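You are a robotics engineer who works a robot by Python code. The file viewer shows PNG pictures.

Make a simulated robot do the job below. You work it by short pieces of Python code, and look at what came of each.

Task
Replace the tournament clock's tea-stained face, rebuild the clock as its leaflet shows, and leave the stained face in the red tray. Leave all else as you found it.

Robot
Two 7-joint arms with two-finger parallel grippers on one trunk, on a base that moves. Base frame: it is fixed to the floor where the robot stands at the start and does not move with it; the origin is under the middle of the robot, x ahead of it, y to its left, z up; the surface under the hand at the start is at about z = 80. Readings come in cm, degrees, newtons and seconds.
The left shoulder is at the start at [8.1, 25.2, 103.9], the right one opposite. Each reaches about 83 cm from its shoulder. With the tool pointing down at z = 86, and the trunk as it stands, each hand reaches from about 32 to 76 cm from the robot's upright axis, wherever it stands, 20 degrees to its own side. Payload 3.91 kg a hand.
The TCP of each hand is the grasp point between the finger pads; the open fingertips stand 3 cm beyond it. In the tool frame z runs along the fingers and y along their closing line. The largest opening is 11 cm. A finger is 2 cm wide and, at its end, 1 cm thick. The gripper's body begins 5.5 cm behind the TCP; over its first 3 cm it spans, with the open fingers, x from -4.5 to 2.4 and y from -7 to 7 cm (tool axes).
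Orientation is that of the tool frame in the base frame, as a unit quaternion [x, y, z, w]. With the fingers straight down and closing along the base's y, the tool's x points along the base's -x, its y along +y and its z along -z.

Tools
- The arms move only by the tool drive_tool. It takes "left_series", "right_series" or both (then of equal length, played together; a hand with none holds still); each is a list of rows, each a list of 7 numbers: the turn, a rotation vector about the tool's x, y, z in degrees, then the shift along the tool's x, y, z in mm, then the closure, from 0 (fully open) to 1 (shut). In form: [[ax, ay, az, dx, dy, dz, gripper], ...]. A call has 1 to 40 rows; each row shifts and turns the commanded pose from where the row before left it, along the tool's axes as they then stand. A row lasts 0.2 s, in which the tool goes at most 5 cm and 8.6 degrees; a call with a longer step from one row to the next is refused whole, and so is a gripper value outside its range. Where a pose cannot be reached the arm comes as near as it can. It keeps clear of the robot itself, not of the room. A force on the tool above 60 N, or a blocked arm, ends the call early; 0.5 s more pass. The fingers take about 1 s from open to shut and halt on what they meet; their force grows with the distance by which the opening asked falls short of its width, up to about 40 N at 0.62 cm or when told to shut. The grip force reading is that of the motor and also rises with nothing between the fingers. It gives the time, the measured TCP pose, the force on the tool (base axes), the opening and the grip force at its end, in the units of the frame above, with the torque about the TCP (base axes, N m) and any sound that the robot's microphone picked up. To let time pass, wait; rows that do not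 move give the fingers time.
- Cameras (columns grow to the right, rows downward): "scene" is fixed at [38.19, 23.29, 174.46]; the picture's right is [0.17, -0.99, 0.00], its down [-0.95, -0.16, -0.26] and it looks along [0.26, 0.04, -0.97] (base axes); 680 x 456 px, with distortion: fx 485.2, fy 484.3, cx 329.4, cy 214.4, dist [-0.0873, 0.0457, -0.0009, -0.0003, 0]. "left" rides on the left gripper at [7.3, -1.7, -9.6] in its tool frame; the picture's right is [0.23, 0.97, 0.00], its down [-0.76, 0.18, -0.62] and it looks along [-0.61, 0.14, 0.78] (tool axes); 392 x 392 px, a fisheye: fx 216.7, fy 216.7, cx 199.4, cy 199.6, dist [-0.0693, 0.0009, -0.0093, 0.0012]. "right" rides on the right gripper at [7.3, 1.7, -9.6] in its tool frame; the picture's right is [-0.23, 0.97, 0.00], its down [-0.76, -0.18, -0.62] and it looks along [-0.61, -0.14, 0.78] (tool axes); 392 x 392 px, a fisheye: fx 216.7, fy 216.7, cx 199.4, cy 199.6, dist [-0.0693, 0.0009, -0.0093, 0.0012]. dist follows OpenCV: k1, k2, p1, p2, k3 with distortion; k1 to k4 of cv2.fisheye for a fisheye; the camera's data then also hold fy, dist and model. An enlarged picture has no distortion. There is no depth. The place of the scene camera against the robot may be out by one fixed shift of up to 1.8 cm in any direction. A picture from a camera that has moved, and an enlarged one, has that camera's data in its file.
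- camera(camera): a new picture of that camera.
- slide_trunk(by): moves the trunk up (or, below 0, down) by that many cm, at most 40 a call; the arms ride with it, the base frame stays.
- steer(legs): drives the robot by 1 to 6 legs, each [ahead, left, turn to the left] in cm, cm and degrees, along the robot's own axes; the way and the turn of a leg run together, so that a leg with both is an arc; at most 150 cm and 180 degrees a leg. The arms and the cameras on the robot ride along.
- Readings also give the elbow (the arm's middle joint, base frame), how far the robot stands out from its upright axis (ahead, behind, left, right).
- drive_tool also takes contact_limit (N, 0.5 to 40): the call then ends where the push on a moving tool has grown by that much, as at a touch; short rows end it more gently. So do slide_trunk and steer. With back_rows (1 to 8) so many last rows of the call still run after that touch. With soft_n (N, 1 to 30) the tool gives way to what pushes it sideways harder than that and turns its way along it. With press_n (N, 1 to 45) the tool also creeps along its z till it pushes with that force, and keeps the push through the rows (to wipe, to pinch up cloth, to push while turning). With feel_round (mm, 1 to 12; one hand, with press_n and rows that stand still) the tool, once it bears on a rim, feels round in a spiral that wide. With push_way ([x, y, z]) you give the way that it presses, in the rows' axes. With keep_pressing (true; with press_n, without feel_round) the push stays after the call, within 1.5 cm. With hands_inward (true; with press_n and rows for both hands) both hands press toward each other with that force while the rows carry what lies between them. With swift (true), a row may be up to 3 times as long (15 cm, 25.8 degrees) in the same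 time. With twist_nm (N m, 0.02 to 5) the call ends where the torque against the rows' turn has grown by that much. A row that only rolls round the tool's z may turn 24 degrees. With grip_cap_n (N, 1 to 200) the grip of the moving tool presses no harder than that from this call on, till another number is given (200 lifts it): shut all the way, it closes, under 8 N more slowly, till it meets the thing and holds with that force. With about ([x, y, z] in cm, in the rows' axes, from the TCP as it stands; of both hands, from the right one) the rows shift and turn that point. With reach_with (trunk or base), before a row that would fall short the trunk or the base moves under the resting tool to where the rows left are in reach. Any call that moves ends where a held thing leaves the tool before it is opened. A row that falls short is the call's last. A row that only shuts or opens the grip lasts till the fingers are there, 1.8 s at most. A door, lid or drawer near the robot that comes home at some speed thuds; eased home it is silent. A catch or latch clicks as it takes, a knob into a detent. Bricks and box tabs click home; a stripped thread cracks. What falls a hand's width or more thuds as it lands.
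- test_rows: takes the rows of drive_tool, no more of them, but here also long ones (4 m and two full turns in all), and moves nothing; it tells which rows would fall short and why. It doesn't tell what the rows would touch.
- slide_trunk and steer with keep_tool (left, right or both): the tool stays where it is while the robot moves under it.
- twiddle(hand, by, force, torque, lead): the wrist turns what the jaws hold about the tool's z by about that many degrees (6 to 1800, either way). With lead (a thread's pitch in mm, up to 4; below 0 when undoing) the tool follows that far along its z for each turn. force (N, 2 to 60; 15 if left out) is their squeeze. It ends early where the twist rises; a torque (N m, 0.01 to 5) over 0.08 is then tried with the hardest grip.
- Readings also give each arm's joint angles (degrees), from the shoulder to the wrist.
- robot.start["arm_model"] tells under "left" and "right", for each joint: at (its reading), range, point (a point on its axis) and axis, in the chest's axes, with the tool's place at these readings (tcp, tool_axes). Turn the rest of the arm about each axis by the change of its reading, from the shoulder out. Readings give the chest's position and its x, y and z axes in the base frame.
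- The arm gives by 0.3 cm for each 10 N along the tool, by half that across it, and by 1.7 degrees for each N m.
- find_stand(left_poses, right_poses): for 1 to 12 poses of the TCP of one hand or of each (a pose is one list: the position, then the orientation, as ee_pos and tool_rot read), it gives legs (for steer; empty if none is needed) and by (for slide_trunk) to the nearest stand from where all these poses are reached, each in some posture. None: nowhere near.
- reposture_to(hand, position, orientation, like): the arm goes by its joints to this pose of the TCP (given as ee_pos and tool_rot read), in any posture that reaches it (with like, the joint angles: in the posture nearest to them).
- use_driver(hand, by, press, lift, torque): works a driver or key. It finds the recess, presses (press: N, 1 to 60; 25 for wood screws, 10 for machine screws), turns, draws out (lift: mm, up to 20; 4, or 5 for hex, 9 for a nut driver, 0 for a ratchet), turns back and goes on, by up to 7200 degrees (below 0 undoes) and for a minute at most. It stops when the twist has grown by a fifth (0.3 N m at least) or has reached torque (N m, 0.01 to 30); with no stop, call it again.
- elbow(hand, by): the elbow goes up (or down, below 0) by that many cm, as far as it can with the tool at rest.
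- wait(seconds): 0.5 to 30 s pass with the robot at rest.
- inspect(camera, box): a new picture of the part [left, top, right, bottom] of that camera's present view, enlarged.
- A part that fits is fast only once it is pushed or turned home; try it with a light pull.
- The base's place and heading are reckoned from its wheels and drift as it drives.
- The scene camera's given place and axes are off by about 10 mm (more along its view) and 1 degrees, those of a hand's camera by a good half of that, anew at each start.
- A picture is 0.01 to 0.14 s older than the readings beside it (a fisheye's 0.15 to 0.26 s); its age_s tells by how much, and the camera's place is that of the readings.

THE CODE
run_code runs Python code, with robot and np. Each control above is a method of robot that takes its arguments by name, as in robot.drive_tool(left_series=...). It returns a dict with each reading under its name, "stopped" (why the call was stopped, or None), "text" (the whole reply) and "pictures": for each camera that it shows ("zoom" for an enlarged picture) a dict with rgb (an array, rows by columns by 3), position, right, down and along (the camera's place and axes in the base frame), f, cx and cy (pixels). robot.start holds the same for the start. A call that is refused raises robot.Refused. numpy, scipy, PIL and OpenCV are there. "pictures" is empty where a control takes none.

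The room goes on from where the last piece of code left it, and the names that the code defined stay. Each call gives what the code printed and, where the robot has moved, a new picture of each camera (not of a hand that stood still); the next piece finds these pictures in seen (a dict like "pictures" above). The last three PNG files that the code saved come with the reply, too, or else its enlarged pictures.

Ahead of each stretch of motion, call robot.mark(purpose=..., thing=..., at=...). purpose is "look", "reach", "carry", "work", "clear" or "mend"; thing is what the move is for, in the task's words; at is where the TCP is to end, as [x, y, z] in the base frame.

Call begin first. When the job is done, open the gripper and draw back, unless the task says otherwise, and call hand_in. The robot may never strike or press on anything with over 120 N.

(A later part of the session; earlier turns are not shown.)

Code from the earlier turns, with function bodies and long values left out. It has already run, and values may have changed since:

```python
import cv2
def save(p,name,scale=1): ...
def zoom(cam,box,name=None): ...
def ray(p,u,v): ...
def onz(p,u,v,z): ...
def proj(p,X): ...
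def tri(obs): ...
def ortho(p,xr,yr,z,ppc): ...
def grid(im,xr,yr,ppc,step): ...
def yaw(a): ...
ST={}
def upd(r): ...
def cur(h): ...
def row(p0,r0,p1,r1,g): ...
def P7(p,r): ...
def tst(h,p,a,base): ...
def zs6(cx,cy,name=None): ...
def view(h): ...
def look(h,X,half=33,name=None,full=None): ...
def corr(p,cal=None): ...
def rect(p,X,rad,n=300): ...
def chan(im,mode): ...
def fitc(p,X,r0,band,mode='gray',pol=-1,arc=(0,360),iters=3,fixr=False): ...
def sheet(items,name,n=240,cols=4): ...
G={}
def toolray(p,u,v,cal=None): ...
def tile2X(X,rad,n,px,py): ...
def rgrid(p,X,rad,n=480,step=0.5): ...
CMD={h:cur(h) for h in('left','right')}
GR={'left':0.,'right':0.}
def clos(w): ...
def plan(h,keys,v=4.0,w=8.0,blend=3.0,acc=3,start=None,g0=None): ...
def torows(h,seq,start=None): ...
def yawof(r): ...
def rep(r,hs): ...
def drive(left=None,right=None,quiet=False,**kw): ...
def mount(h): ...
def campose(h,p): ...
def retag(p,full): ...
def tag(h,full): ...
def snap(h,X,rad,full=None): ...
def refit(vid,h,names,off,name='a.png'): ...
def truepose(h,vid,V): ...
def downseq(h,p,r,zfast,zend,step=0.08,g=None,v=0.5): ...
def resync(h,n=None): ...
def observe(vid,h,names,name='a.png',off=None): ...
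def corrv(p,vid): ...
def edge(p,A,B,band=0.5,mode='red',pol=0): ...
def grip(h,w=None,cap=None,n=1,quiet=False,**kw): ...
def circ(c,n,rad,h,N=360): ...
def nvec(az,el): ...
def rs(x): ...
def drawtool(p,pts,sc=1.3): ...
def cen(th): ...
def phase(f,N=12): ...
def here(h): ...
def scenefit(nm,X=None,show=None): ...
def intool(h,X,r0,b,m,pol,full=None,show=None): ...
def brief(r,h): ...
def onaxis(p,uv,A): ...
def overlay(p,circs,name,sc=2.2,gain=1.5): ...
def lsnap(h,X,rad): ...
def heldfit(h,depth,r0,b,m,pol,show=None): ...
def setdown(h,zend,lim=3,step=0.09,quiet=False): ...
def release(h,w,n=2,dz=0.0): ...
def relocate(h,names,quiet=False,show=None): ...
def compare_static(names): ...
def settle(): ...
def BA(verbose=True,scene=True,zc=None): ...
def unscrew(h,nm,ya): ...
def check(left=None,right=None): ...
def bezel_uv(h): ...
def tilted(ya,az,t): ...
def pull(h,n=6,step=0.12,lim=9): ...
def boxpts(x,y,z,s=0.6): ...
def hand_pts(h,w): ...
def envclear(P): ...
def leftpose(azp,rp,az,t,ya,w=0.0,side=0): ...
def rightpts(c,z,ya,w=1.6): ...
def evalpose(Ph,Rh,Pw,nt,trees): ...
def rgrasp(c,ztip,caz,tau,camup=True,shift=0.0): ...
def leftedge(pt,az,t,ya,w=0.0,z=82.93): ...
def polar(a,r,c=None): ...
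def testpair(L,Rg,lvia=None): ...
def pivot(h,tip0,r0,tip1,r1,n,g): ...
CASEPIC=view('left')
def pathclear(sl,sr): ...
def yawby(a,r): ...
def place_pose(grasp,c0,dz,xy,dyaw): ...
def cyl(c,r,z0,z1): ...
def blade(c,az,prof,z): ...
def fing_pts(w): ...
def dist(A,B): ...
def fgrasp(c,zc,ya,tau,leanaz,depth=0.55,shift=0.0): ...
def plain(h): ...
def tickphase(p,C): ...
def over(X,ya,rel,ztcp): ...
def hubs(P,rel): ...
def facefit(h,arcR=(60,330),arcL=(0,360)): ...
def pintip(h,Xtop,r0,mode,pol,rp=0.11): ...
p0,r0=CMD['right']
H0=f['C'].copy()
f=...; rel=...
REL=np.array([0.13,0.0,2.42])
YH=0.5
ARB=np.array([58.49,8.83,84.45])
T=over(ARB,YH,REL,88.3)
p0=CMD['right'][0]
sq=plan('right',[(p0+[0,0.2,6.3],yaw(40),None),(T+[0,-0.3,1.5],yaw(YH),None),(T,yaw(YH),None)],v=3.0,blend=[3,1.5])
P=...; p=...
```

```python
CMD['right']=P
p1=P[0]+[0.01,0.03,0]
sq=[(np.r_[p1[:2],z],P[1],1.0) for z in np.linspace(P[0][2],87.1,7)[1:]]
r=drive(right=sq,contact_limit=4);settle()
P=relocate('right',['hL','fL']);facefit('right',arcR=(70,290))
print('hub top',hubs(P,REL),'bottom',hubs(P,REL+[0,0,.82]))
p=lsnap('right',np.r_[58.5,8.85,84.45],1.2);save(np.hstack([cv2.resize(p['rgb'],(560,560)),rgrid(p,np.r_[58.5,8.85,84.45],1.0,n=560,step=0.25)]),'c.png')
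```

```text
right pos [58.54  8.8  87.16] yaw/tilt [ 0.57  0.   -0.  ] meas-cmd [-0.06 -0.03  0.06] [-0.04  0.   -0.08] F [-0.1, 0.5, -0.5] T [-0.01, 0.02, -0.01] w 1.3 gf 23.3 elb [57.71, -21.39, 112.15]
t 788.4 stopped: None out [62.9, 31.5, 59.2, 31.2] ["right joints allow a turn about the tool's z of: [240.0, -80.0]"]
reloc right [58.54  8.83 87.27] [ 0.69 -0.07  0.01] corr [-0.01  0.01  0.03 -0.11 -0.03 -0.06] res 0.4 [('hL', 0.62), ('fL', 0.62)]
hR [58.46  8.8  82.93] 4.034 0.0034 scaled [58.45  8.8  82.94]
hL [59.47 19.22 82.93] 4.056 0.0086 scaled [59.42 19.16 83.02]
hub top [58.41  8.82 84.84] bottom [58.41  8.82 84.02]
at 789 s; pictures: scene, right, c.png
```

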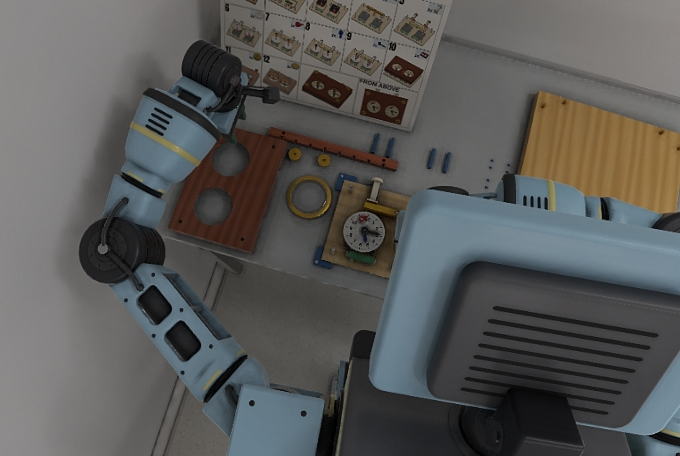

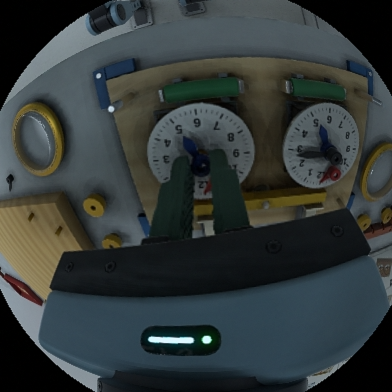

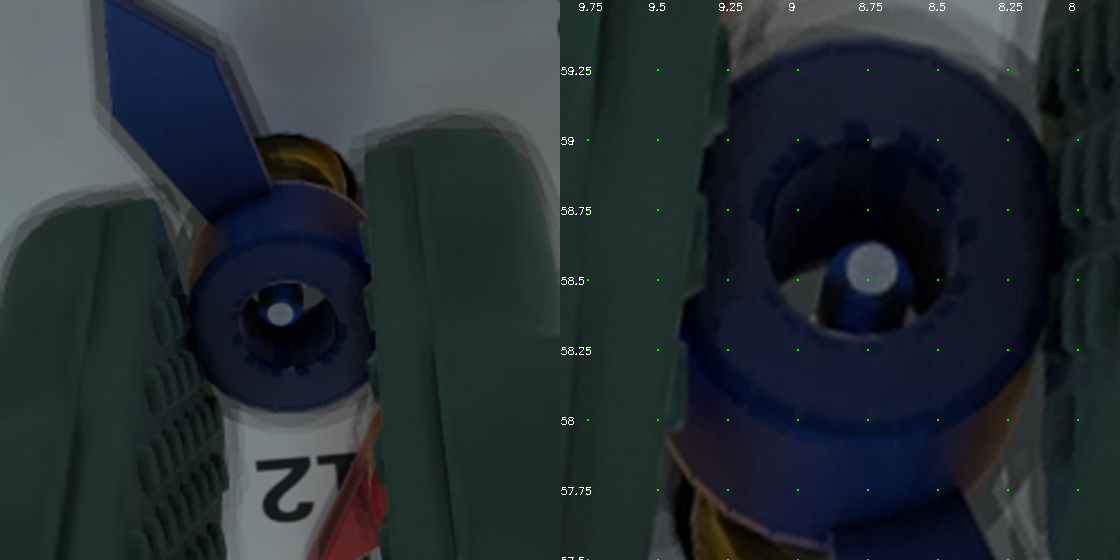

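```python
CMD['right']=P
p1=P[0]+[0.08,-0.06,-0.08]
robot.mark(purpose='work',thing='hour hand',at=[58.6,8.8,86.2])
sq=[(p1,P[1],1.0)]+[(np.r_[p1[:2],z],P[1],1.0) for z in np.arange(87.1,85.99,-0.085)]
r=drive(right=sq,contact_limit=7);settle()
print(ST['right_mean force'])
P=relocate('right',['hL','fL']);facefit('right',arcR=(70,290))
print('hub top',hubs(P,REL),'bottom',hubs(P,REL+[0,0,.82]));print(heldfit('right',2.42,0.7,0.15,'blue',-1))
A=lsnap('right',np.r_[58.5,8.85,83.8],2.6);save(A['rgb'],'c.png',2)
```

```text
right pos [58.54  8.7  86.34] yaw/tilt [ 0.57  0.   -0.  ] meas-cmd [-0.08 -0.07  0.34] [-0.01  0.07 -0.12] F [-0.2, -0.1, 0.1] T [0.0, 0.0, -0.01] w 1.3 gf 23.6 elb [58.08, -21.77, 111.34]
t 792.7 stopped: stopped in row 15 (right hand): the force on the tool changed by as much as was asked; the commanded pose now lies on the row's line, as far along as the tool got out [62.9, 31.5, 59.2, 31.2] ["right joints allow a turn about the tool's z of: [260.0, -80.0]", 'heard: snap', "stopped in row 15 (right hand): the force on the tool changed by as much as was asked; the commanded pose now lies on the row's line, as far along as the tool got"]
[0.22, 0.18, 0.83]
reloc right [58.62  8.8  86.2 ] [0.73 0.04 0.06] corr [ 0.    0.   -0.04 -0.11  0.07  0.09] res 0.2 [('hL', 0.61), ('fL', 0.61)]
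hR [58.47  8.85 82.93] 4.009 0.0051 scaled [58.51  8.84 82.86]
hL [59.48 19.24 82.93] 4.032 0.0102 scaled [59.48 19.24 82.94]
hub top [58.49  8.8  83.78] bottom [58.49  8.8  82.96]
(array([0.12, 0.01, 2.42]), array([0.22, 0.03, 2.25]), np.float64(0.71))
at 793 s; pictures: scene, right, c.png
```

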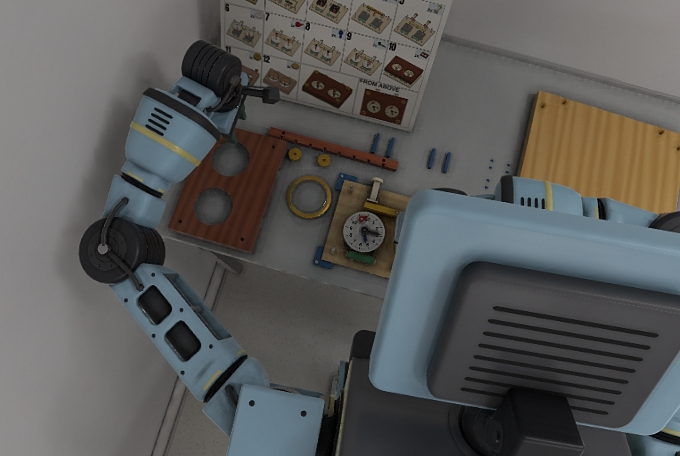

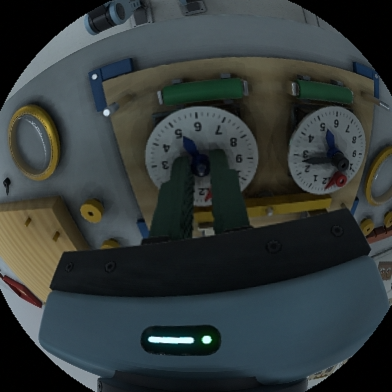

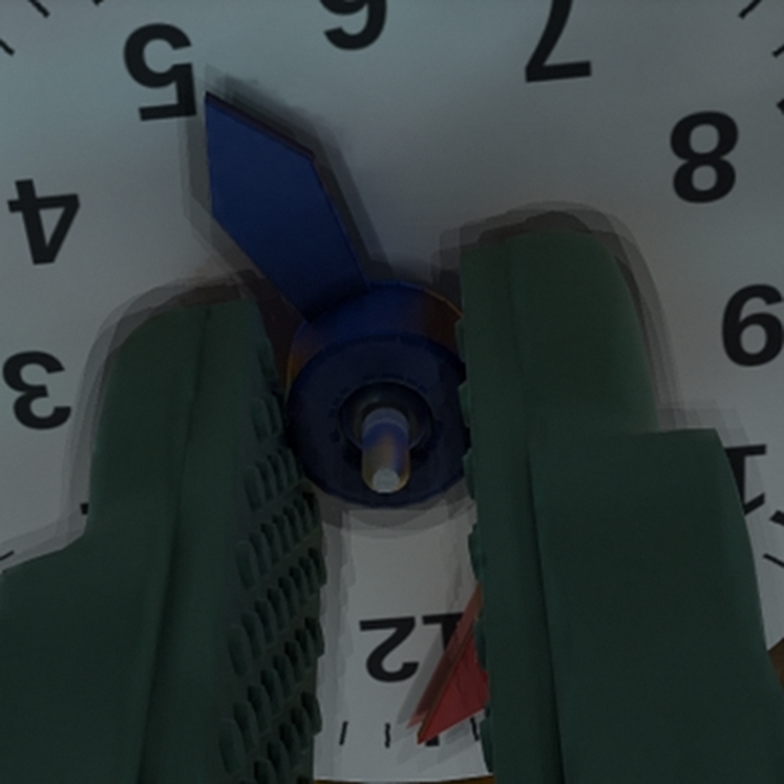

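```python
CMD['right']=P
def tipuv(h,X):
    full=view(h);p=snap(h,X,1.2,full);return p
def pix(h,box): return zoom(h,box)['rgb'].astype(float)
box=[165,125,235,195]
I0=pix('right',box);z0=cur('right')[0][2];f0=facefit('right',arcR=(70,290))
p0,r0=CMD['right']
r=drive(right=[(p0+[0,0,z],r0,1.0) for z in(0.1,0.2,0.26)],contact_limit=12);settle();print(ST['right_mean force'])
I1=pix('right',box);print(cur('right')[0][2]-z0)
P=relocate('right',['hL','fL']);f1=facefit('right',arcR=(70,290))
save(np.hstack([I0,I1,np.clip(128+(I1-I0)*3,0,255)]).astype(np.uint8),'c.png',1.3)
```

```text
hR [58.47  8.85 82.93] 4.009 0.005 scaled [58.51  8.84 82.86]
hL [59.48 19.24 82.93] 4.033 0.0107 scaled [59.48 19.24 82.94]
right pos [58.64  8.68 86.47] yaw/tilt [ 0.57  0.   -0.  ] meas-cmd [ 0.02 -0.12  0.01] [-0.06 -0.04 -0.16] F [-0.1, 0.0, -0.1] T [-0.01, 0.04, 0.02] w 1.3 gf 23.8 elb [58.19, -21.51, 111.67]
t 794.1 stopped: None out [62.9, 31.5, 59.2, 31.2] ["right joints allow a turn about the tool's z of: [260.0, -80.0]"]
[-0.04, 0.01, -0.44]
0.14000000000000057
reloc right [58.58  8.74 86.46] [ 0.77 -0.01 -0.01] corr [-0.01  0.01  0.03 -0.1  -0.05 -0.  ] res 0.2 [('hL', 0.62), ('fL', 0.62)]
hR [58.56  8.76 82.93] 4.082 0.0056 scaled [58.47  8.78 83.1 ]
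hL [59.47 19.22 82.93] 4.05 0.0088 scaled [59.43 19.18 83.  ]
at 795 s; pictures: scene, c.png
```

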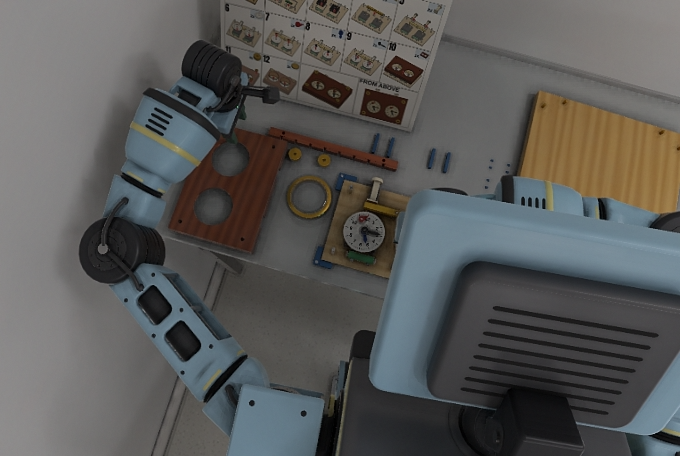

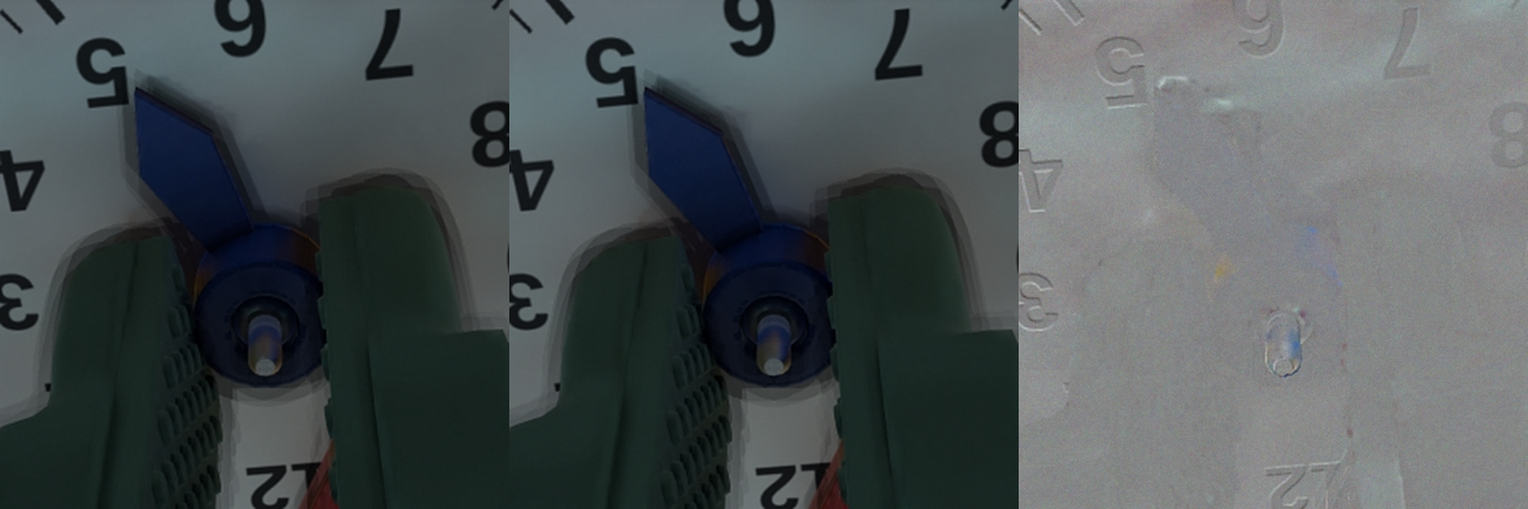

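```python
p0,r0=CMD['right']
robot.mark(purpose='clear',thing='hour hand',at=[58.6,8.8,88.8])
r=drive(right=[(p0-[0,0,0.15],r0,1.0),(p0-[0,0,0.3],r0,1.0),(p0-[0,0,0.3],r0,clos(2.1))])
CMD['right']=(np.array([58.6,8.78,86.2]),CMD['right'][1])
robot.mark(purpose='reach',thing='minute hand',at=[55.0,-17.5,85.8])
sq=plan('right',[(np.array([58.6,8.78,89.5]),None,None),(np.array([55.2,-16.3,89.3]),yaw(-36),clos(2.5)),(np.array([55.0,-17.5,85.8]),yaw(-38),clos(2.5))],v=3.5,blend=[1.8,3])
if check(right=sq):
    r=drive(right=sq);settle()
    P=plain('right');print(P[0],yawof(P[1]))
    X=np.array([55.0,-17.5,80.9]);p=lsnap('right',X,3.6)
    best=None
    for dx in(-.3,0,.3):
        for dy in(-.3,0,.3):
            f=fitc(p,X+[dx,dy,0],0.6,0.2,'gray',0);sc=f['rms']+0.2*abs(f['r']-0.6)
            if best is None or sc<best[0]: best=(sc,f)
    f=best[1];print(f['C'],f['r'],f['rms'])
    save(np.hstack([overlay(lsnap('right',f['C'],1.2),[(f['C'],f['r'],(0,255,0))],None,sc=560/392,gain=2),rgrid(p,np.r_[f['C'][:2],80.15],3.6,n=560)]),'c.png')
```

```text
right pos [58.66  8.72 86.19] yaw/tilt [ 0.57  0.   -0.  ] meas-cmd [ 0.04 -0.08  0.03] [-0.06 -0.04 -0.16] F [0.2, 0.3, -0.3] T [0.01, -0.01, 0.0] w 2.06 gf 0.2 elb [57.75, -21.52, 111.29]
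t 795.6 stopped: None out [62.9, 31.5, 59.2, 31.2] ["right joints allow a turn about the tool's z of: [270.0, -80.0]"]
test: every row is in reach
right pos [ 55.09 -17.61  85.94] yaw/tilt [-38.07   0.03   0.25] meas-cmd [ 0.09 -0.11  0.14] [ 0.25  0.03 -0.07] F [-0.9, 0.3, -0.8] T [-0.01, 0.0, 0.04] w 2.5 gf 0.2 elb [47.83, -46.78, 111.29]
t 798.4 stopped: None out [62.8, 31.5, 59.2, 56.2] ["right joints allow a turn about the tool's z of: [230.0, -110.0]"]
[ 55.09 -17.62  86.  ] [-38.01   0.09   0.09]
[ 55.09 -17.63  80.9 ] 0.6066258646170338 0.004050245691076371
at 799 s; pictures: scene, right, c.png
```

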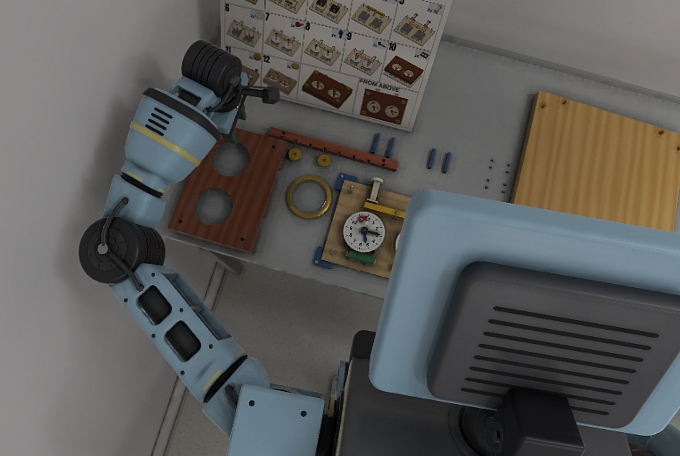

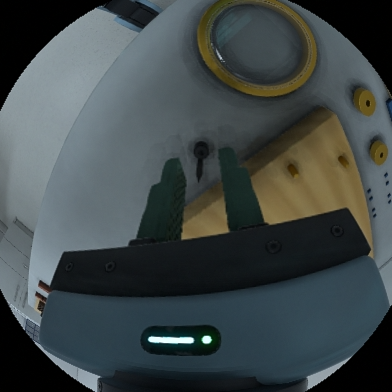

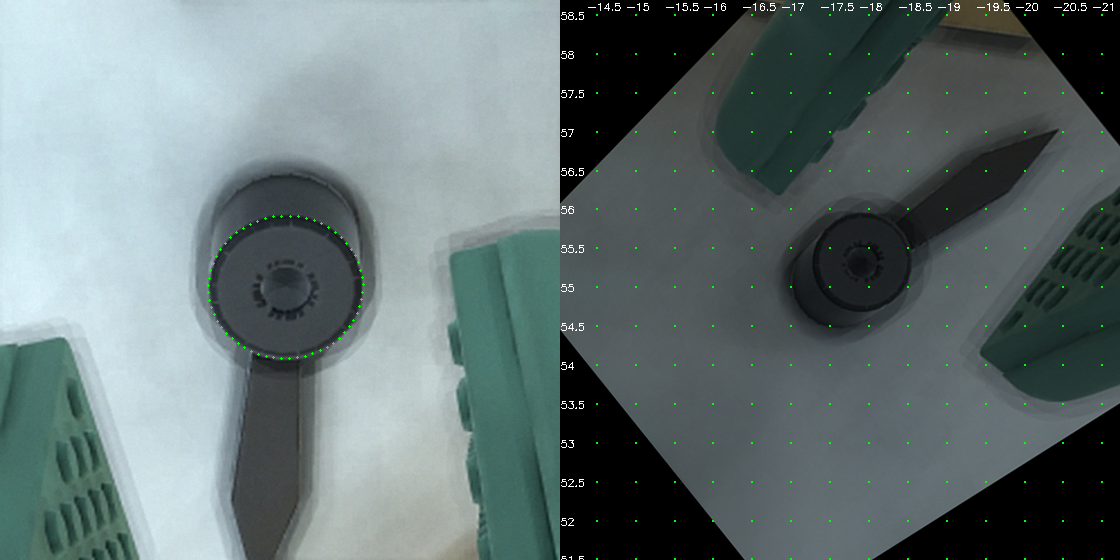

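```python
CMD['right']=P;GR['right']=clos(2.5)
M0=f['C'].copy()
robot.mark(purpose='reach',thing='minute hand',at=[55.09,-17.63,83.3])
sq=plan('right',[(np.array([55.07,-17.62,84.6]),yaw(-38.0),clos(2.1)),(np.array([55.07,-17.62,83.3]),yaw(-38.0),clos(2.1))],v=1.2,acc=2,blend=0.7)
r=drive(right=sq);settle()
P=plain('right');print(P[0],yawof(P[1]))
p=lsnap('right',M0,1.4);f=fitc(p,M0,0.6,0.15,'gray',0);rel=P[1].inv().apply(f['C']-P[0]);print(f['C'],f['r'],f['rms'],'rel',rel)
pre=overlay(p,[(f['C'],f['r'],(0,255,0))],None,sc=560/392,gain=2)
if np.abs(rel[:2]).max()<0.3 and 2.2<rel[2]<2.6:
    r=grip('right',cap=25);settle()
    P=plain('right');print(P[0],yawof(P[1]))
    p=lsnap('right',M0,1.4);f=fitc(p,M0,0.6,0.12,'gray',0);rel=P[1].inv().apply(f['C']-P[0]);print(f['C'],f['r'],f['rms'],'rel',rel)
save(np.hstack([pre,overlay(p,[(f['C'],f['r'],(0,255,0))],None,sc=560/392,gain=2),rgrid(lsnap('right',M0,3.6),np.r_[f['C'][:2],80.15],3.6,n=560)]),'c.png')
```

```text
right pos [ 55.09 -17.52  83.17] yaw/tilt [-38.07   0.    -0.  ] meas-cmd [ 0.02  0.1  -0.13] [ 0.    0.   -0.07] F [0.7, 0.2, 0.2] T [0.02, -0.01, 0.0] w 2.17 gf 0.0 elb [48.54, -46.88, 110.09]
t 800.1 stopped: None out [62.9, 31.5, 59.2, 55.9] ["right joints allow a turn about the tool's z of: [230.0, -110.0]"]
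[ 55.14 -17.57  83.16] [-38.11  -0.04   0.07]
[ 55.12 -17.66  80.9 ] 0.6007175130332935 0.004727443886587024 rel [-0.04 -0.09  2.26]
right pos [ 55.09 -17.52  83.18] yaw/tilt [-38.07  -0.04   0.11] meas-cmd [ 0.02  0.1  -0.12] [ 0.11 -0.04 -0.07] F [-0.5, 0.8, 0.6] T [-0.01, 0.0, -0.03] w 1.05 gf 22.4 elb [48.54, -46.88, 110.09]
t 801.7 stopped: None out [62.9, 31.5, 59.2, 55.9] ["right joints allow a turn about the tool's z of: [230.0, -110.0]"]
[ 55.14 -17.57  83.17] [-38.12  -0.04   0.08]
[ 55.19 -17.61  80.9 ] 0.6123360785270797 0.010266857232492321 rel [-0.07 -0.    2.27]
at 802 s; pictures: scene, right, c.png
```

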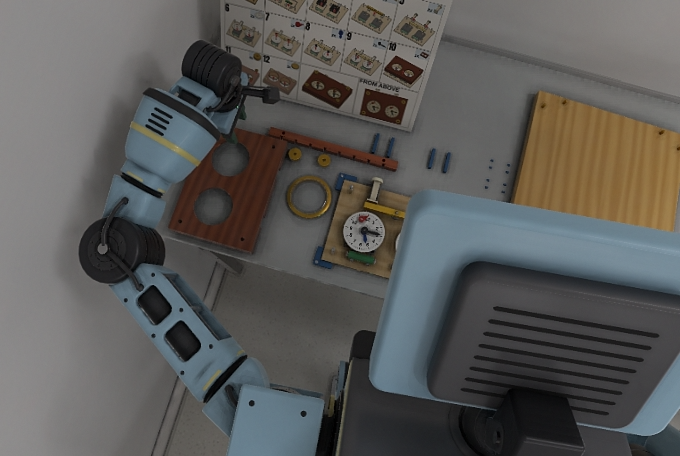

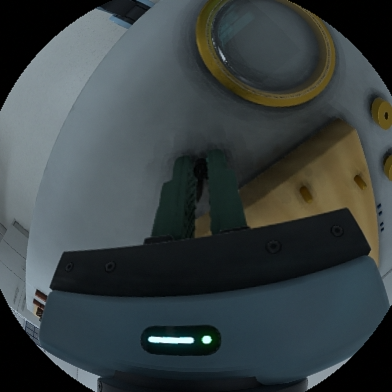

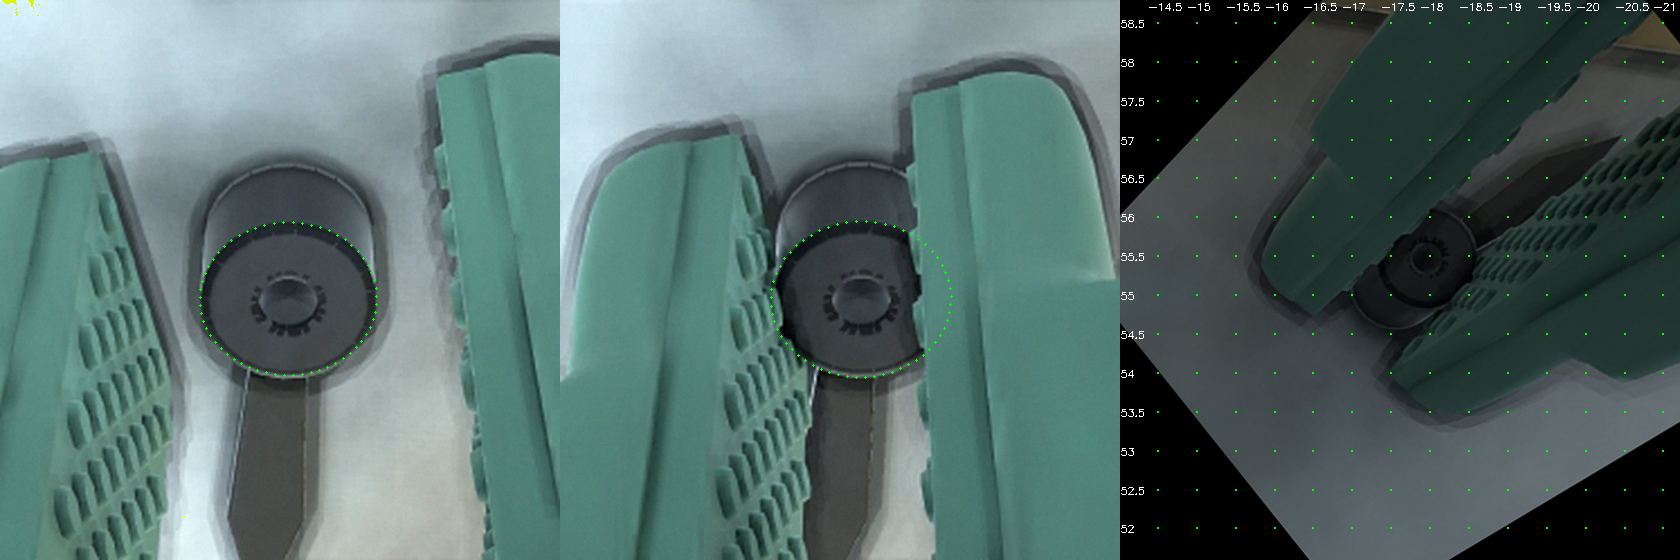

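```python
CMD['right']=P
REL=np.array([-0.07,0.0,2.27]);YM=-77.8
T=over(ARB,YM,REL,89.0)
robot.mark(purpose='carry',thing='minute hand',at=list(over(ARB,YM,REL,87.0)))
p0=CMD['right'][0]
sq=plan('right',[(p0+[-0.2,0.4,7.0],yaw(-42),None),(T+[0,-0.5,1.3],yaw(YM),None),(T,yaw(YM),None)],v=3.5,blend=[3.5,1.5])
if check(right=sq):
    r=drive(right=sq);settle()
    P=plain('right');print(P[0],yawof(P[1]))
    X=np.r_[G['hR'][:2],82.93];p=lsnap('right',X,4.6);f=fitc(p,X,4.03,0.3,'gray',-1,arc=(-10,200));print(f['C'],f['r'],f['rms'])
    p=lsnap('right',np.r_[58.5,8.85,84.5],2.6);save(p['rgb'],'c.png',2)
```

```text
test: every row is in reach
right pos [58.11  8.88 88.92] yaw/tilt [-77.57  -0.11  -0.23] meas-cmd [-0.37 -0.02 -0.08] [-0.23 -0.11  0.23] F [-0.6, -0.8, 0.0] T [-0.03, -0.01, -0.01] w 1.05 gf 22.5 elb [56.77, -20.7, 115.6]
t 805.2 stopped: None out [62.9, 31.5, 59.2, 31.3] ["right joints allow a turn about the tool's z of: [170.0, -160.0]"]
[58.13  8.82 88.93] [-77.45  -0.25  -0.28]
[58.44  8.74 82.93] 3.996399657939197 0.010121066423849578
at 806 s; pictures: scene, right, c.png
```

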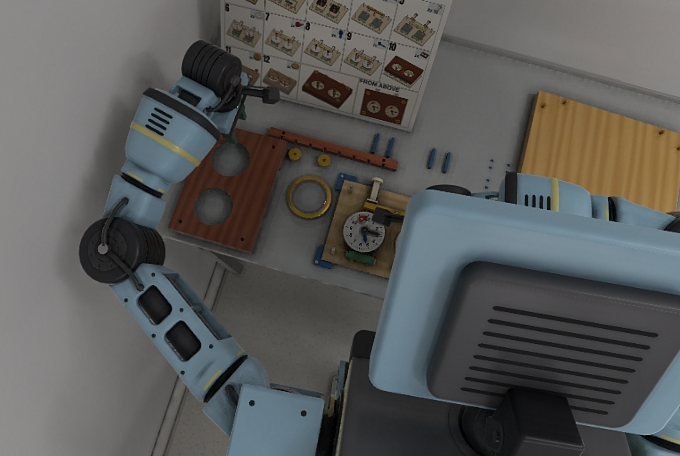

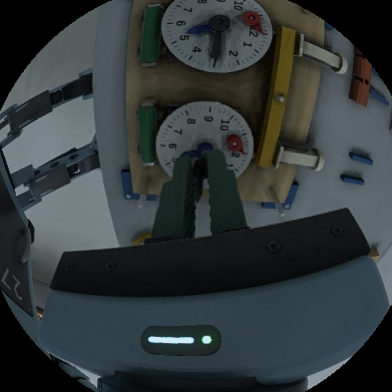

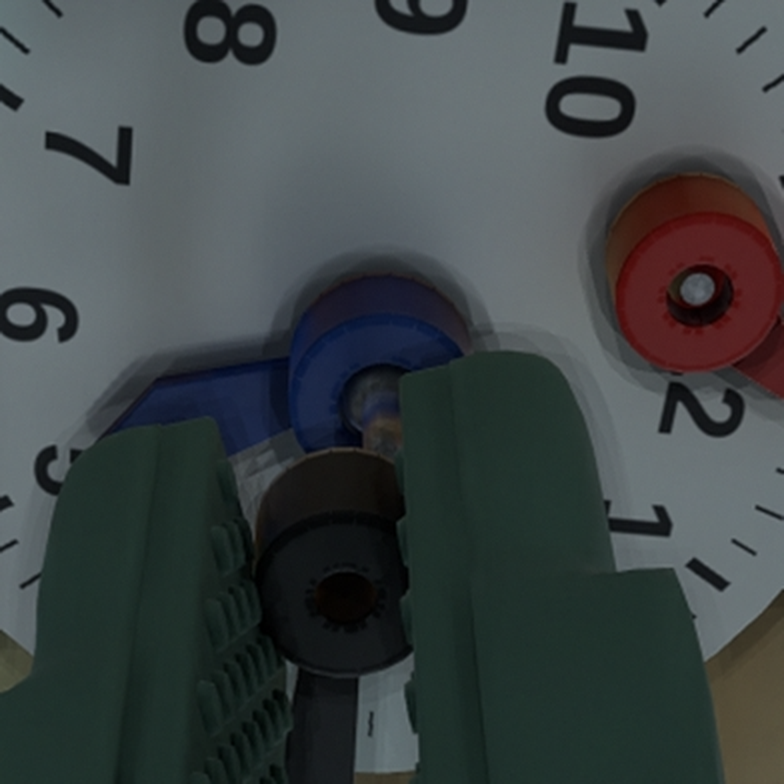

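```python
P=relocate('right',['hL','fL','fR'],show='a.png')
fs=facefit('right',arcR=(-20,215),arcL=(170,370))
def hubfit(h):
    X=G['uR'].copy();p=lsnap(h,X,1.2);f=fitc(p,X,0.7,0.15,'blue',-1,arc=(100,250))
    g=fitc(p,f['C'],0.7,0.08,'gray',0,arc=(60,240),fixr=True)
    q=lsnap(h,G['fR'],1.2);ff=fitc(q,G['fR'],0.6,0.15,'red',-1)
    print('hour hub',f['C'],round(f['r'],3),g['C'],'flag',ff['C'],round(ff['r'],3));return p,g,ff
p,g,ff=hubfit('right')
print('held',hubs(P,REL),hubs(P,REL+[0,0,.9]),heldfit('right',2.27,0.6,0.12,'gray',0))
save(np.hstack([overlay(p,[(g['C'],0.7,(0,255,0)),(g['C'],0.33,(0,255,0))],None,sc=560/392,gain=2),np.clip(rgrid(p,np.r_[58.5,8.8,83.77],1.0,n=560,step=0.25)*2.,0,255).astype(np.uint8)]),'c.png')
```

```text
reloc right [58.16  9.05 88.87] [-77.75  -0.24  -0.28] corr [ 0.    0.01 -0.3   0.02  0.25 -0.05] res 0.5 [('hL', 0.6), ('fL', 0.6), ('fR', 0.61)]
hR [58.47  8.98 82.93] 3.998 0.0109 scaled [58.47  8.92 82.8 ]
hL [59.51 19.27 82.93] 4.002 0.0034 scaled [59.52 19.29 82.82]
hour hub [58.52  8.88 83.77] 0.717 [58.49  8.89 83.77] flag [60.75  9.69 83.77] 0.603
held [58.18  8.97 86.6 ] [58.18  8.96 85.7 ] (array([-0.08, -0.  ,  2.27]), array([0.07, 0.03, 2.01]), np.float64(0.613))
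at 806 s; pictures: a.png, c.png
```

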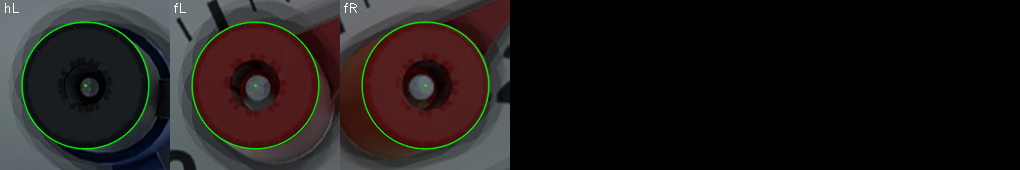

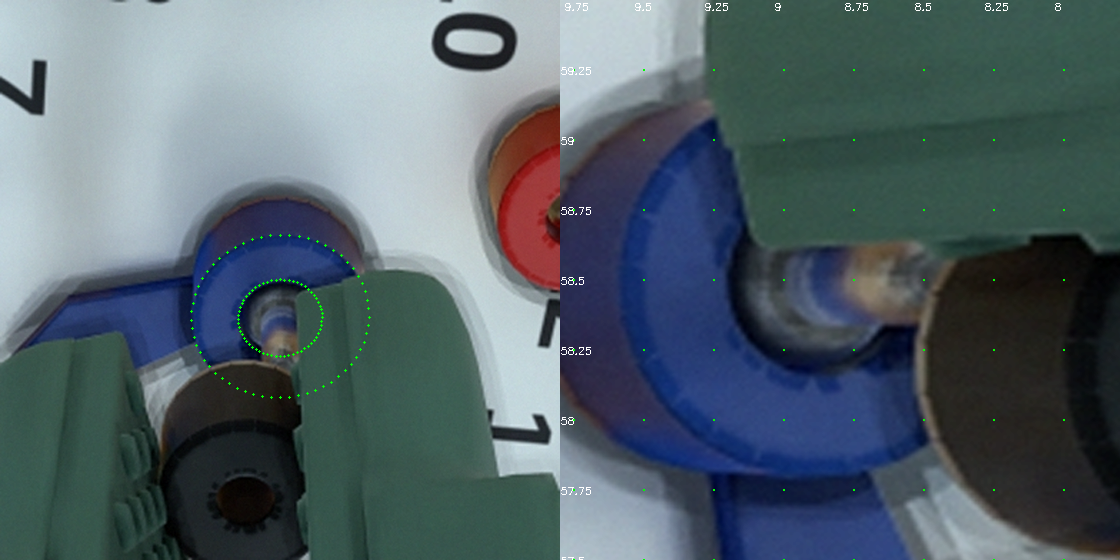

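```python
CMD['right']=P
DA=np.array([58.50,8.875])-ff['C'][:2]
T=over(np.array([58.48,8.88]),YM,REL,87.85)
sq=plan('right',[(T+[0,0,0.5],yaw(YM),None),(T,yaw(YM),None)],v=0.5,acc=2,blend=0.3)
r=drive(right=sq);settle()
P=relocate('right',['hL','fL','fR'])
fs=facefit('right',arcR=(-20,215),arcL=(170,370))
q=lsnap('right',G['fR'],1.2);ff=fitc(q,G['fR'],0.6,0.15,'red',-1);print('arbor',ff['C'][:2]+DA,ff['r'])
print('held',hubs(P,REL),hubs(P,REL+[0,0,.9]))
p=lsnap('right',np.r_[58.5,8.85,84.5],1.5)
save(overlay(p,[(np.r_[ff['C'][:2]+DA,83.77],0.7,(0,255,0)),(np.r_[ff['C'][:2]+DA,82.95],0.7,(0,255,0)),(hubs(P,REL),0.6,(255,255,0)),(hubs(P,REL+[0,0,.9]),0.6,(255,255,0))],None,sc=2,gain=2),'c.png')
```

```text
right pos [58.48  8.92 87.9 ] yaw/tilt [-77.91  -0.05   0.25] meas-cmd [ 0.01 -0.03  0.05] [ 0.25 -0.05 -0.11] F [-1.0, -0.4, -0.3] T [-0.01, 0.0, -0.03] w 1.05 gf 22.5 elb [57.16, -20.87, 114.8]
t 807.2 stopped: None out [62.9, 31.5, 59.2, 31.3] ["right joints allow a turn about the tool's z of: [180.0, -160.0]"]
reloc right [58.55  8.96 87.81] [-78.28  -0.06   0.3 ] corr [-0.02  0.02 -0.35  0.04  0.15 -0.21] res 0.9 [('hL', 0.61), ('fL', 0.61), ('fR', 0.61)]
hR [58.46  8.97 82.93] 4.0 0.0121 scaled [58.46  8.91 82.82]
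hL [59.51 19.27 82.93] 4.004 0.005 scaled [59.51 19.29 82.83]
arbor [58.5   8.87] 0.6038418739746797
held [58.56  8.91 85.54] [58.56  8.91 84.64]
at 808 s; pictures: scene, right, c.png
```

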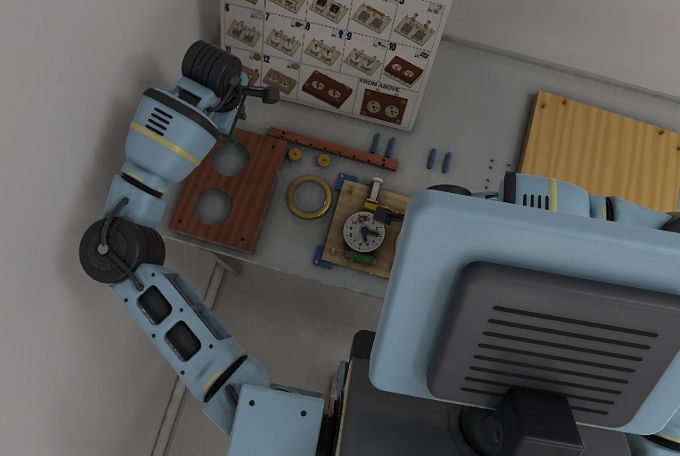

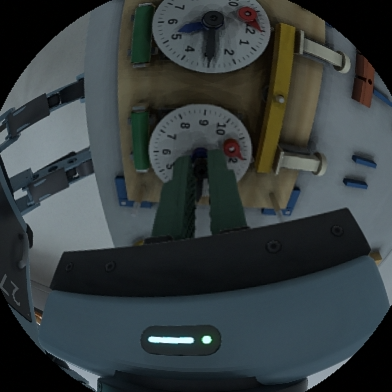

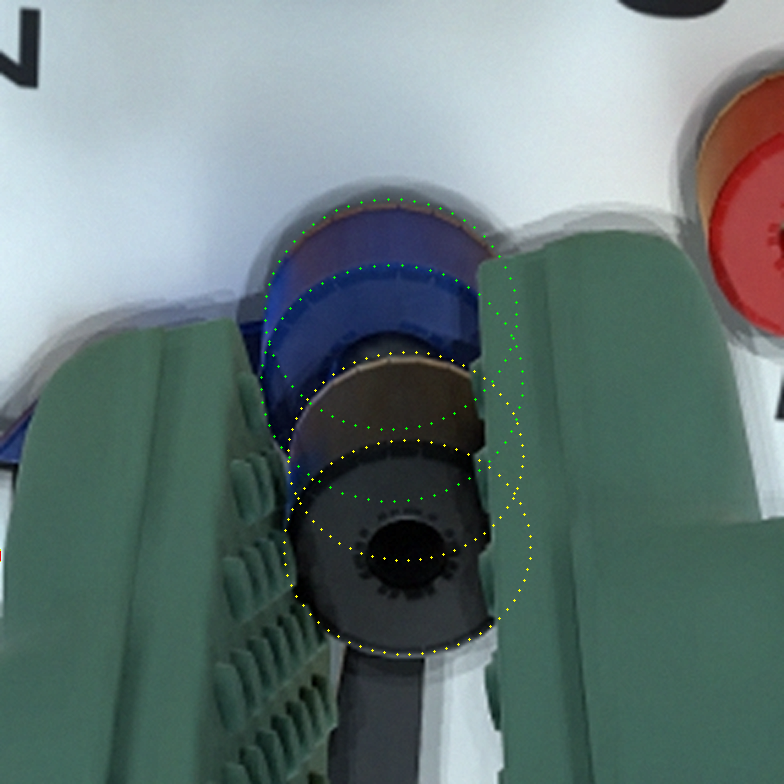

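```python
CMD['right']=P
p1=P[0]+[-0.045,-0.04,-0.05]
robot.mark(purpose='work',thing='minute hand',at=[58.5,8.9,86.95])
sq=[(p1,P[1],1.0)]+[(np.r_[p1[:2],z],P[1],1.0) for z in np.arange(87.68,86.69,-0.075)]
r=drive(right=sq,contact_limit=6);settle()
print(ST['right_mean force'])
P=relocate('right',['hL','fL','fR']);fs=facefit('right',arcR=(-20,215),arcL=(170,370))
print('held',hubs(P,REL),hubs(P,REL+[0,0,.9]),heldfit('right',2.27,0.6,0.12,'gray',0))
A=lsnap('right',np.r_[58.5,8.85,84.4],1.8);save(np.clip(A['rgb']*1.8,0,255).astype(np.uint8),'c.png',2)
```

```text
right pos [58.44  8.75 87.18] yaw/tilt [-78.14   0.27   0.22] meas-cmd [-0.06 -0.17  0.48] [-0.08  0.32  0.14] F [1.4, -0.7, 5.9] T [-0.04, 0.02, -0.02] w 1.04 gf 22.2 elb [57.12, -21.08, 114.29]
t 810.8 stopped: None out [62.8, 31.6, 59.2, 31.4] ["right joints allow a turn about the tool's z of: [180.0, -160.0]", 'heard: snap']
[-0.37, -0.57, 5.31]
reloc right [58.49  8.93 87.01] [-78.4    0.17   0.15] corr [-0.01  0.02 -0.39 -0.01  0.17 -0.11] res 0.8 [('hL', 0.61), ('fL', 0.61), ('fR', 0.61)]
hR [58.47  8.95 82.93] 4.009 0.012 scaled [58.47  8.92 82.86]
hL [59.5  19.27 82.93] 4.009 0.0045 scaled [59.51 19.28 82.86]
held [58.49  8.87 84.74] [58.49  8.87 83.84] (array([-0.08,  0.  ,  2.27]), array([0.06, 0.03, 2.03]), np.float64(0.612))
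at 811 s; pictures: scene, right, c.png
```

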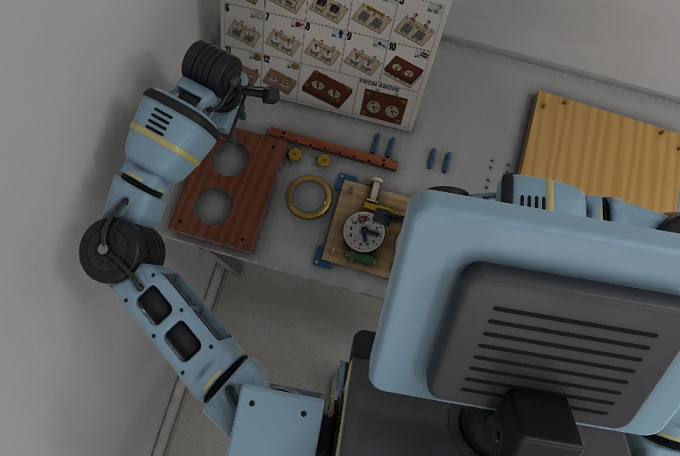

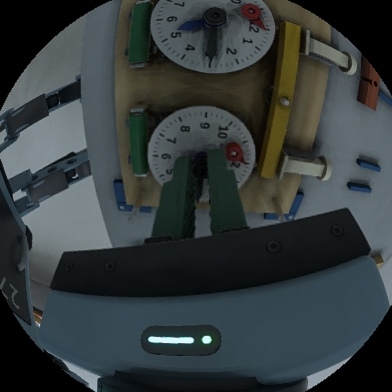

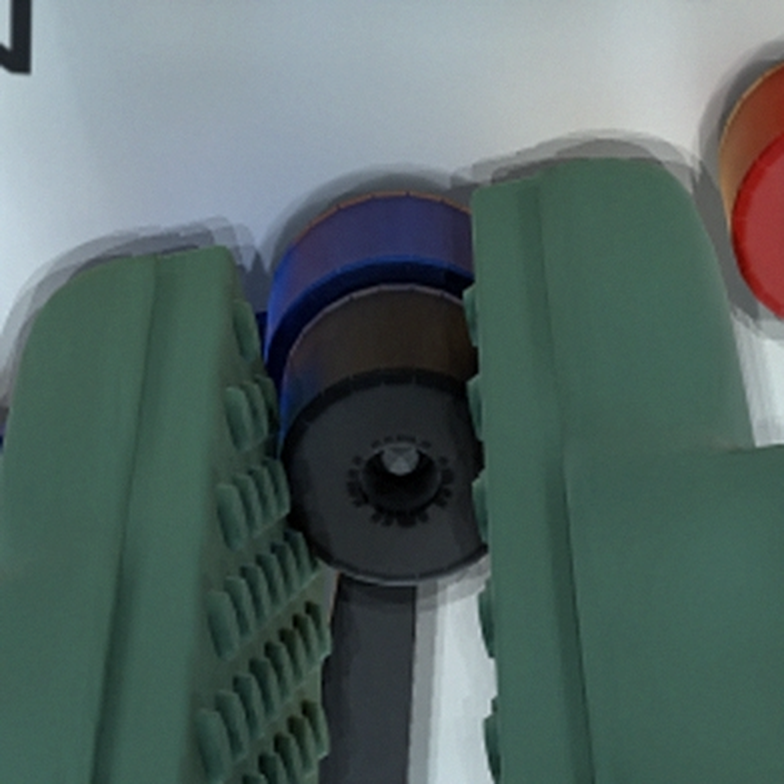

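```python
print('right',pintip('right',hubs(P,REL),0.6,'gray',0,rp=0.085),'left',pintip('right',G['hL'],0.6,'gray',0,rp=0.085))
box=[165,120,245,200]
I0=pix('right',box);z0=cur('right')[0][2]
p0,r0=CMD['right']
r=drive(right=[(p0+[0,0,z],r0,1.0) for z in(0.2,0.4,0.52,0.58)],contact_limit=12);settle();print(ST['right_mean force'])
I1=pix('right',box);print(cur('right')[0][2]-z0)
P=relocate('right',['hL','fL']);fs=facefit('right',arcR=(-20,215),arcL=(170,370))
save(np.hstack([I0*1.5,I1*1.5,128+(I1-I0)*3]).clip(0,255).astype(np.uint8),'c.png',1.3)
```

```text
right (np.float64(0.202), np.float64(0.089), np.float64(0.609)) left (np.float64(0.193), np.float64(0.088), np.float64(0.605))
right pos [58.55  8.84 87.34] yaw/tilt [-77.98   0.2    0.31] meas-cmd [ 0.05 -0.08  0.06] [0.01 0.25 0.3 ] F [-0.2, -0.1, -0.1] T [0.0, 0.01, 0.0] w 1.04 gf 22.7 elb [57.5, -20.88, 114.32]
t 812.3 stopped: None out [62.9, 31.5, 59.2, 31.3] ["right joints allow a turn about the tool's z of: [180.0, -160.0]"]
[0.11, -0.04, -0.36]
0.1599999999999966
reloc right [58.56  8.9  87.35] [-77.97   0.25   0.22] corr [-0.01  0.   -0.05 -0.03  0.01 -0.01] res 0.2 [('hL', 0.61), ('fL', 0.61)]
hR [58.54  8.75 82.93] 4.108 0.0113 scaled [58.54  8.89 83.2 ]
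hL [59.5  19.25 82.93] 4.018 0.003 scaled [59.51 19.26 82.89]
at 813 s; pictures: scene, right, c.png
```

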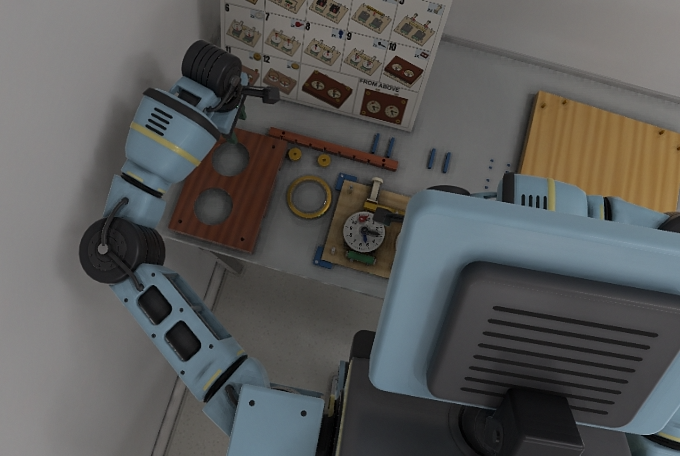

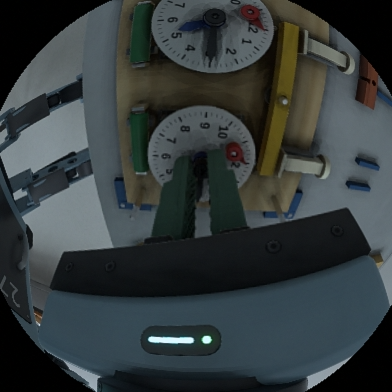

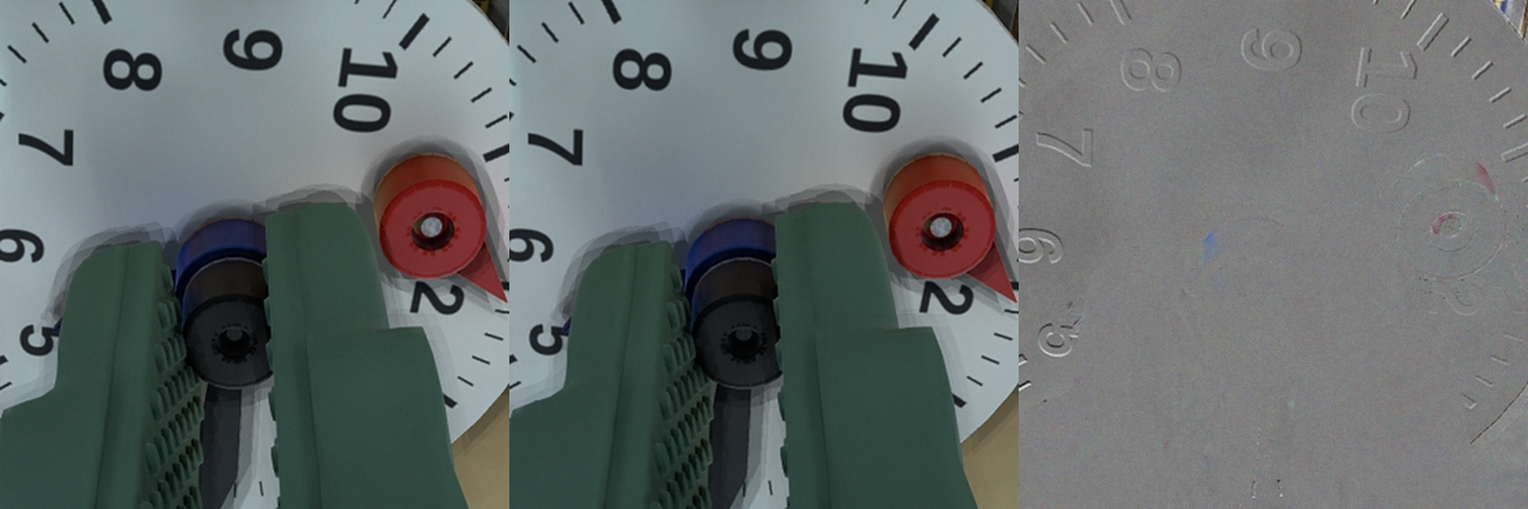

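```python
p0,r0=CMD['right']
robot.mark(purpose='clear',thing='minute hand',at=[62.2,-5.3,88.0])
r=drive(right=[(p0-[0.03,0,0.2],r0,1.0),(p0-[0.05,0,0.4],r0,1.0),(p0-[0.05,0,0.4],r0,clos(2.0))])
CMD['right']=(np.array([58.5,8.9,86.98]),CMD['right'][1])
PL=plain('left');print(PL[0],yawof(PL[1]));CMD['left']=(PL[0],PL[1])
robot.mark(purpose='reach',thing='case',at=[74.75,47.45,85.25])
sr=plan('right',[(np.array([58.5,8.9,90.5]),None,None),(np.array([62.0,-4.3,90.3]),yaw(-9),clos(4.2)),(np.array([62.2,-5.3,88.0]),yaw(-5.6),clos(4.2))],v=3.0,blend=[1.8,2.5])
sl=plan('left',[(np.array([74.75,47.45,87.5]),yaw(84.4),clos(4.2)),(np.array([74.75,47.45,85.25]),yaw(84.4),clos(4.2))],v=0.8,acc=2,blend=0.7)
if check(left=sl,right=sr):
    r=drive(left=sl,right=sr);settle()
    P=relocate('right',['hL','fL','hR','fR'],show='a.png');facefit('right',arcR=(0,360))
    p=lsnap('right',np.r_[59,12,83.3],9);save(p['rgb'],'c.png',2)
    q=view('left');print(type(CASEPIC))
    cp=CASEPIC['rgb'] if isinstance(CASEPIC,dict) else CASEPIC
    save(np.hstack([q['rgb'],cp]),'b.png',2)
```

```text
right pos [58.47  8.84 86.98] yaw/tilt [-78.14   0.19   0.31] meas-cmd [ 0.02 -0.08  0.1 ] [0.01 0.25 0.14] F [-0.6, 0.5, -0.6] T [0.01, -0.01, -0.02] w 2.06 gf 0.1 elb [57.26, -21.19, 114.29]
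t 813.7 stopped: None out [62.9, 31.5, 59.2, 31.4] ["right joints allow a turn about the tool's z of: [180.0, -160.0]"]
[74.66 47.33 88.89] [84.31 -0.04  0.11]
test: every row is in reach
left pos [74.7  47.56 85.3 ] yaw/tilt [84.25 -0.08 -0.08] meas-cmd [-0.05  0.11  0.05] [-0.08 -0.08 -0.15] F [-0.1, 0.3, 0.1] T [0.01, 0.03, 0.03] w 4.29 gf 0.1 elb [44.68, 54.43, 102.4]
right pos [62.35 -5.24 87.98] yaw/tilt [-4.81  0.23  0.01] meas-cmd [ 0.15  0.06 -0.02] [0.01 0.23 0.79] F [-0.4, 0.5, -0.3] T [0.02, 0.02, -0.02] w 4.16 gf 0.0 elb [56.05, -35.08, 111.43]
t 817.0 stopped: None out [62.9, 31.5, 59.3, 43.5] ["left joints allow a turn about the tool's z of: [90.0, -250.0]", "right joints allow a turn about the tool's z of: [280.0, -80.0]"]
Traceback (most recent call last):
  File "code144", line 11, in <module>
    P=relocate('right',['hL','fL','hR','fR'],show='a.png');facefit('right',arcR=(0,360))
  File "code52", line 8, in relocate
    r0,b,m,pol=SPEC[nm[0]];p=snap(h,G[nm],max(r0*1.25,1.3),full);best=None
                             ~~~~^^^^^^^^^^^^^^^^^^^^^^^^^^^^^^^
  File "code22", line 24, in snap
    z=dict(zoom(h,[max(u-half,0),max(v-half,0),min(u+half,W),min(v+half,H)]),h=h)
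           ~~~~^^^^^^^^^^^^^^^^^^^^^^^^^^^^^^^^^^^^^^^^^^^^^^^^^^^^^^^^^^^^^
  File "code2", line 3, in zoom
    r=robot.inspect(camera=cam,box=[int(b) for b in box]); z=r['pictures']['zoom']
Refused: 396 is not a number from 0 to 392
at 818 s; pictures: scene, right, left
```

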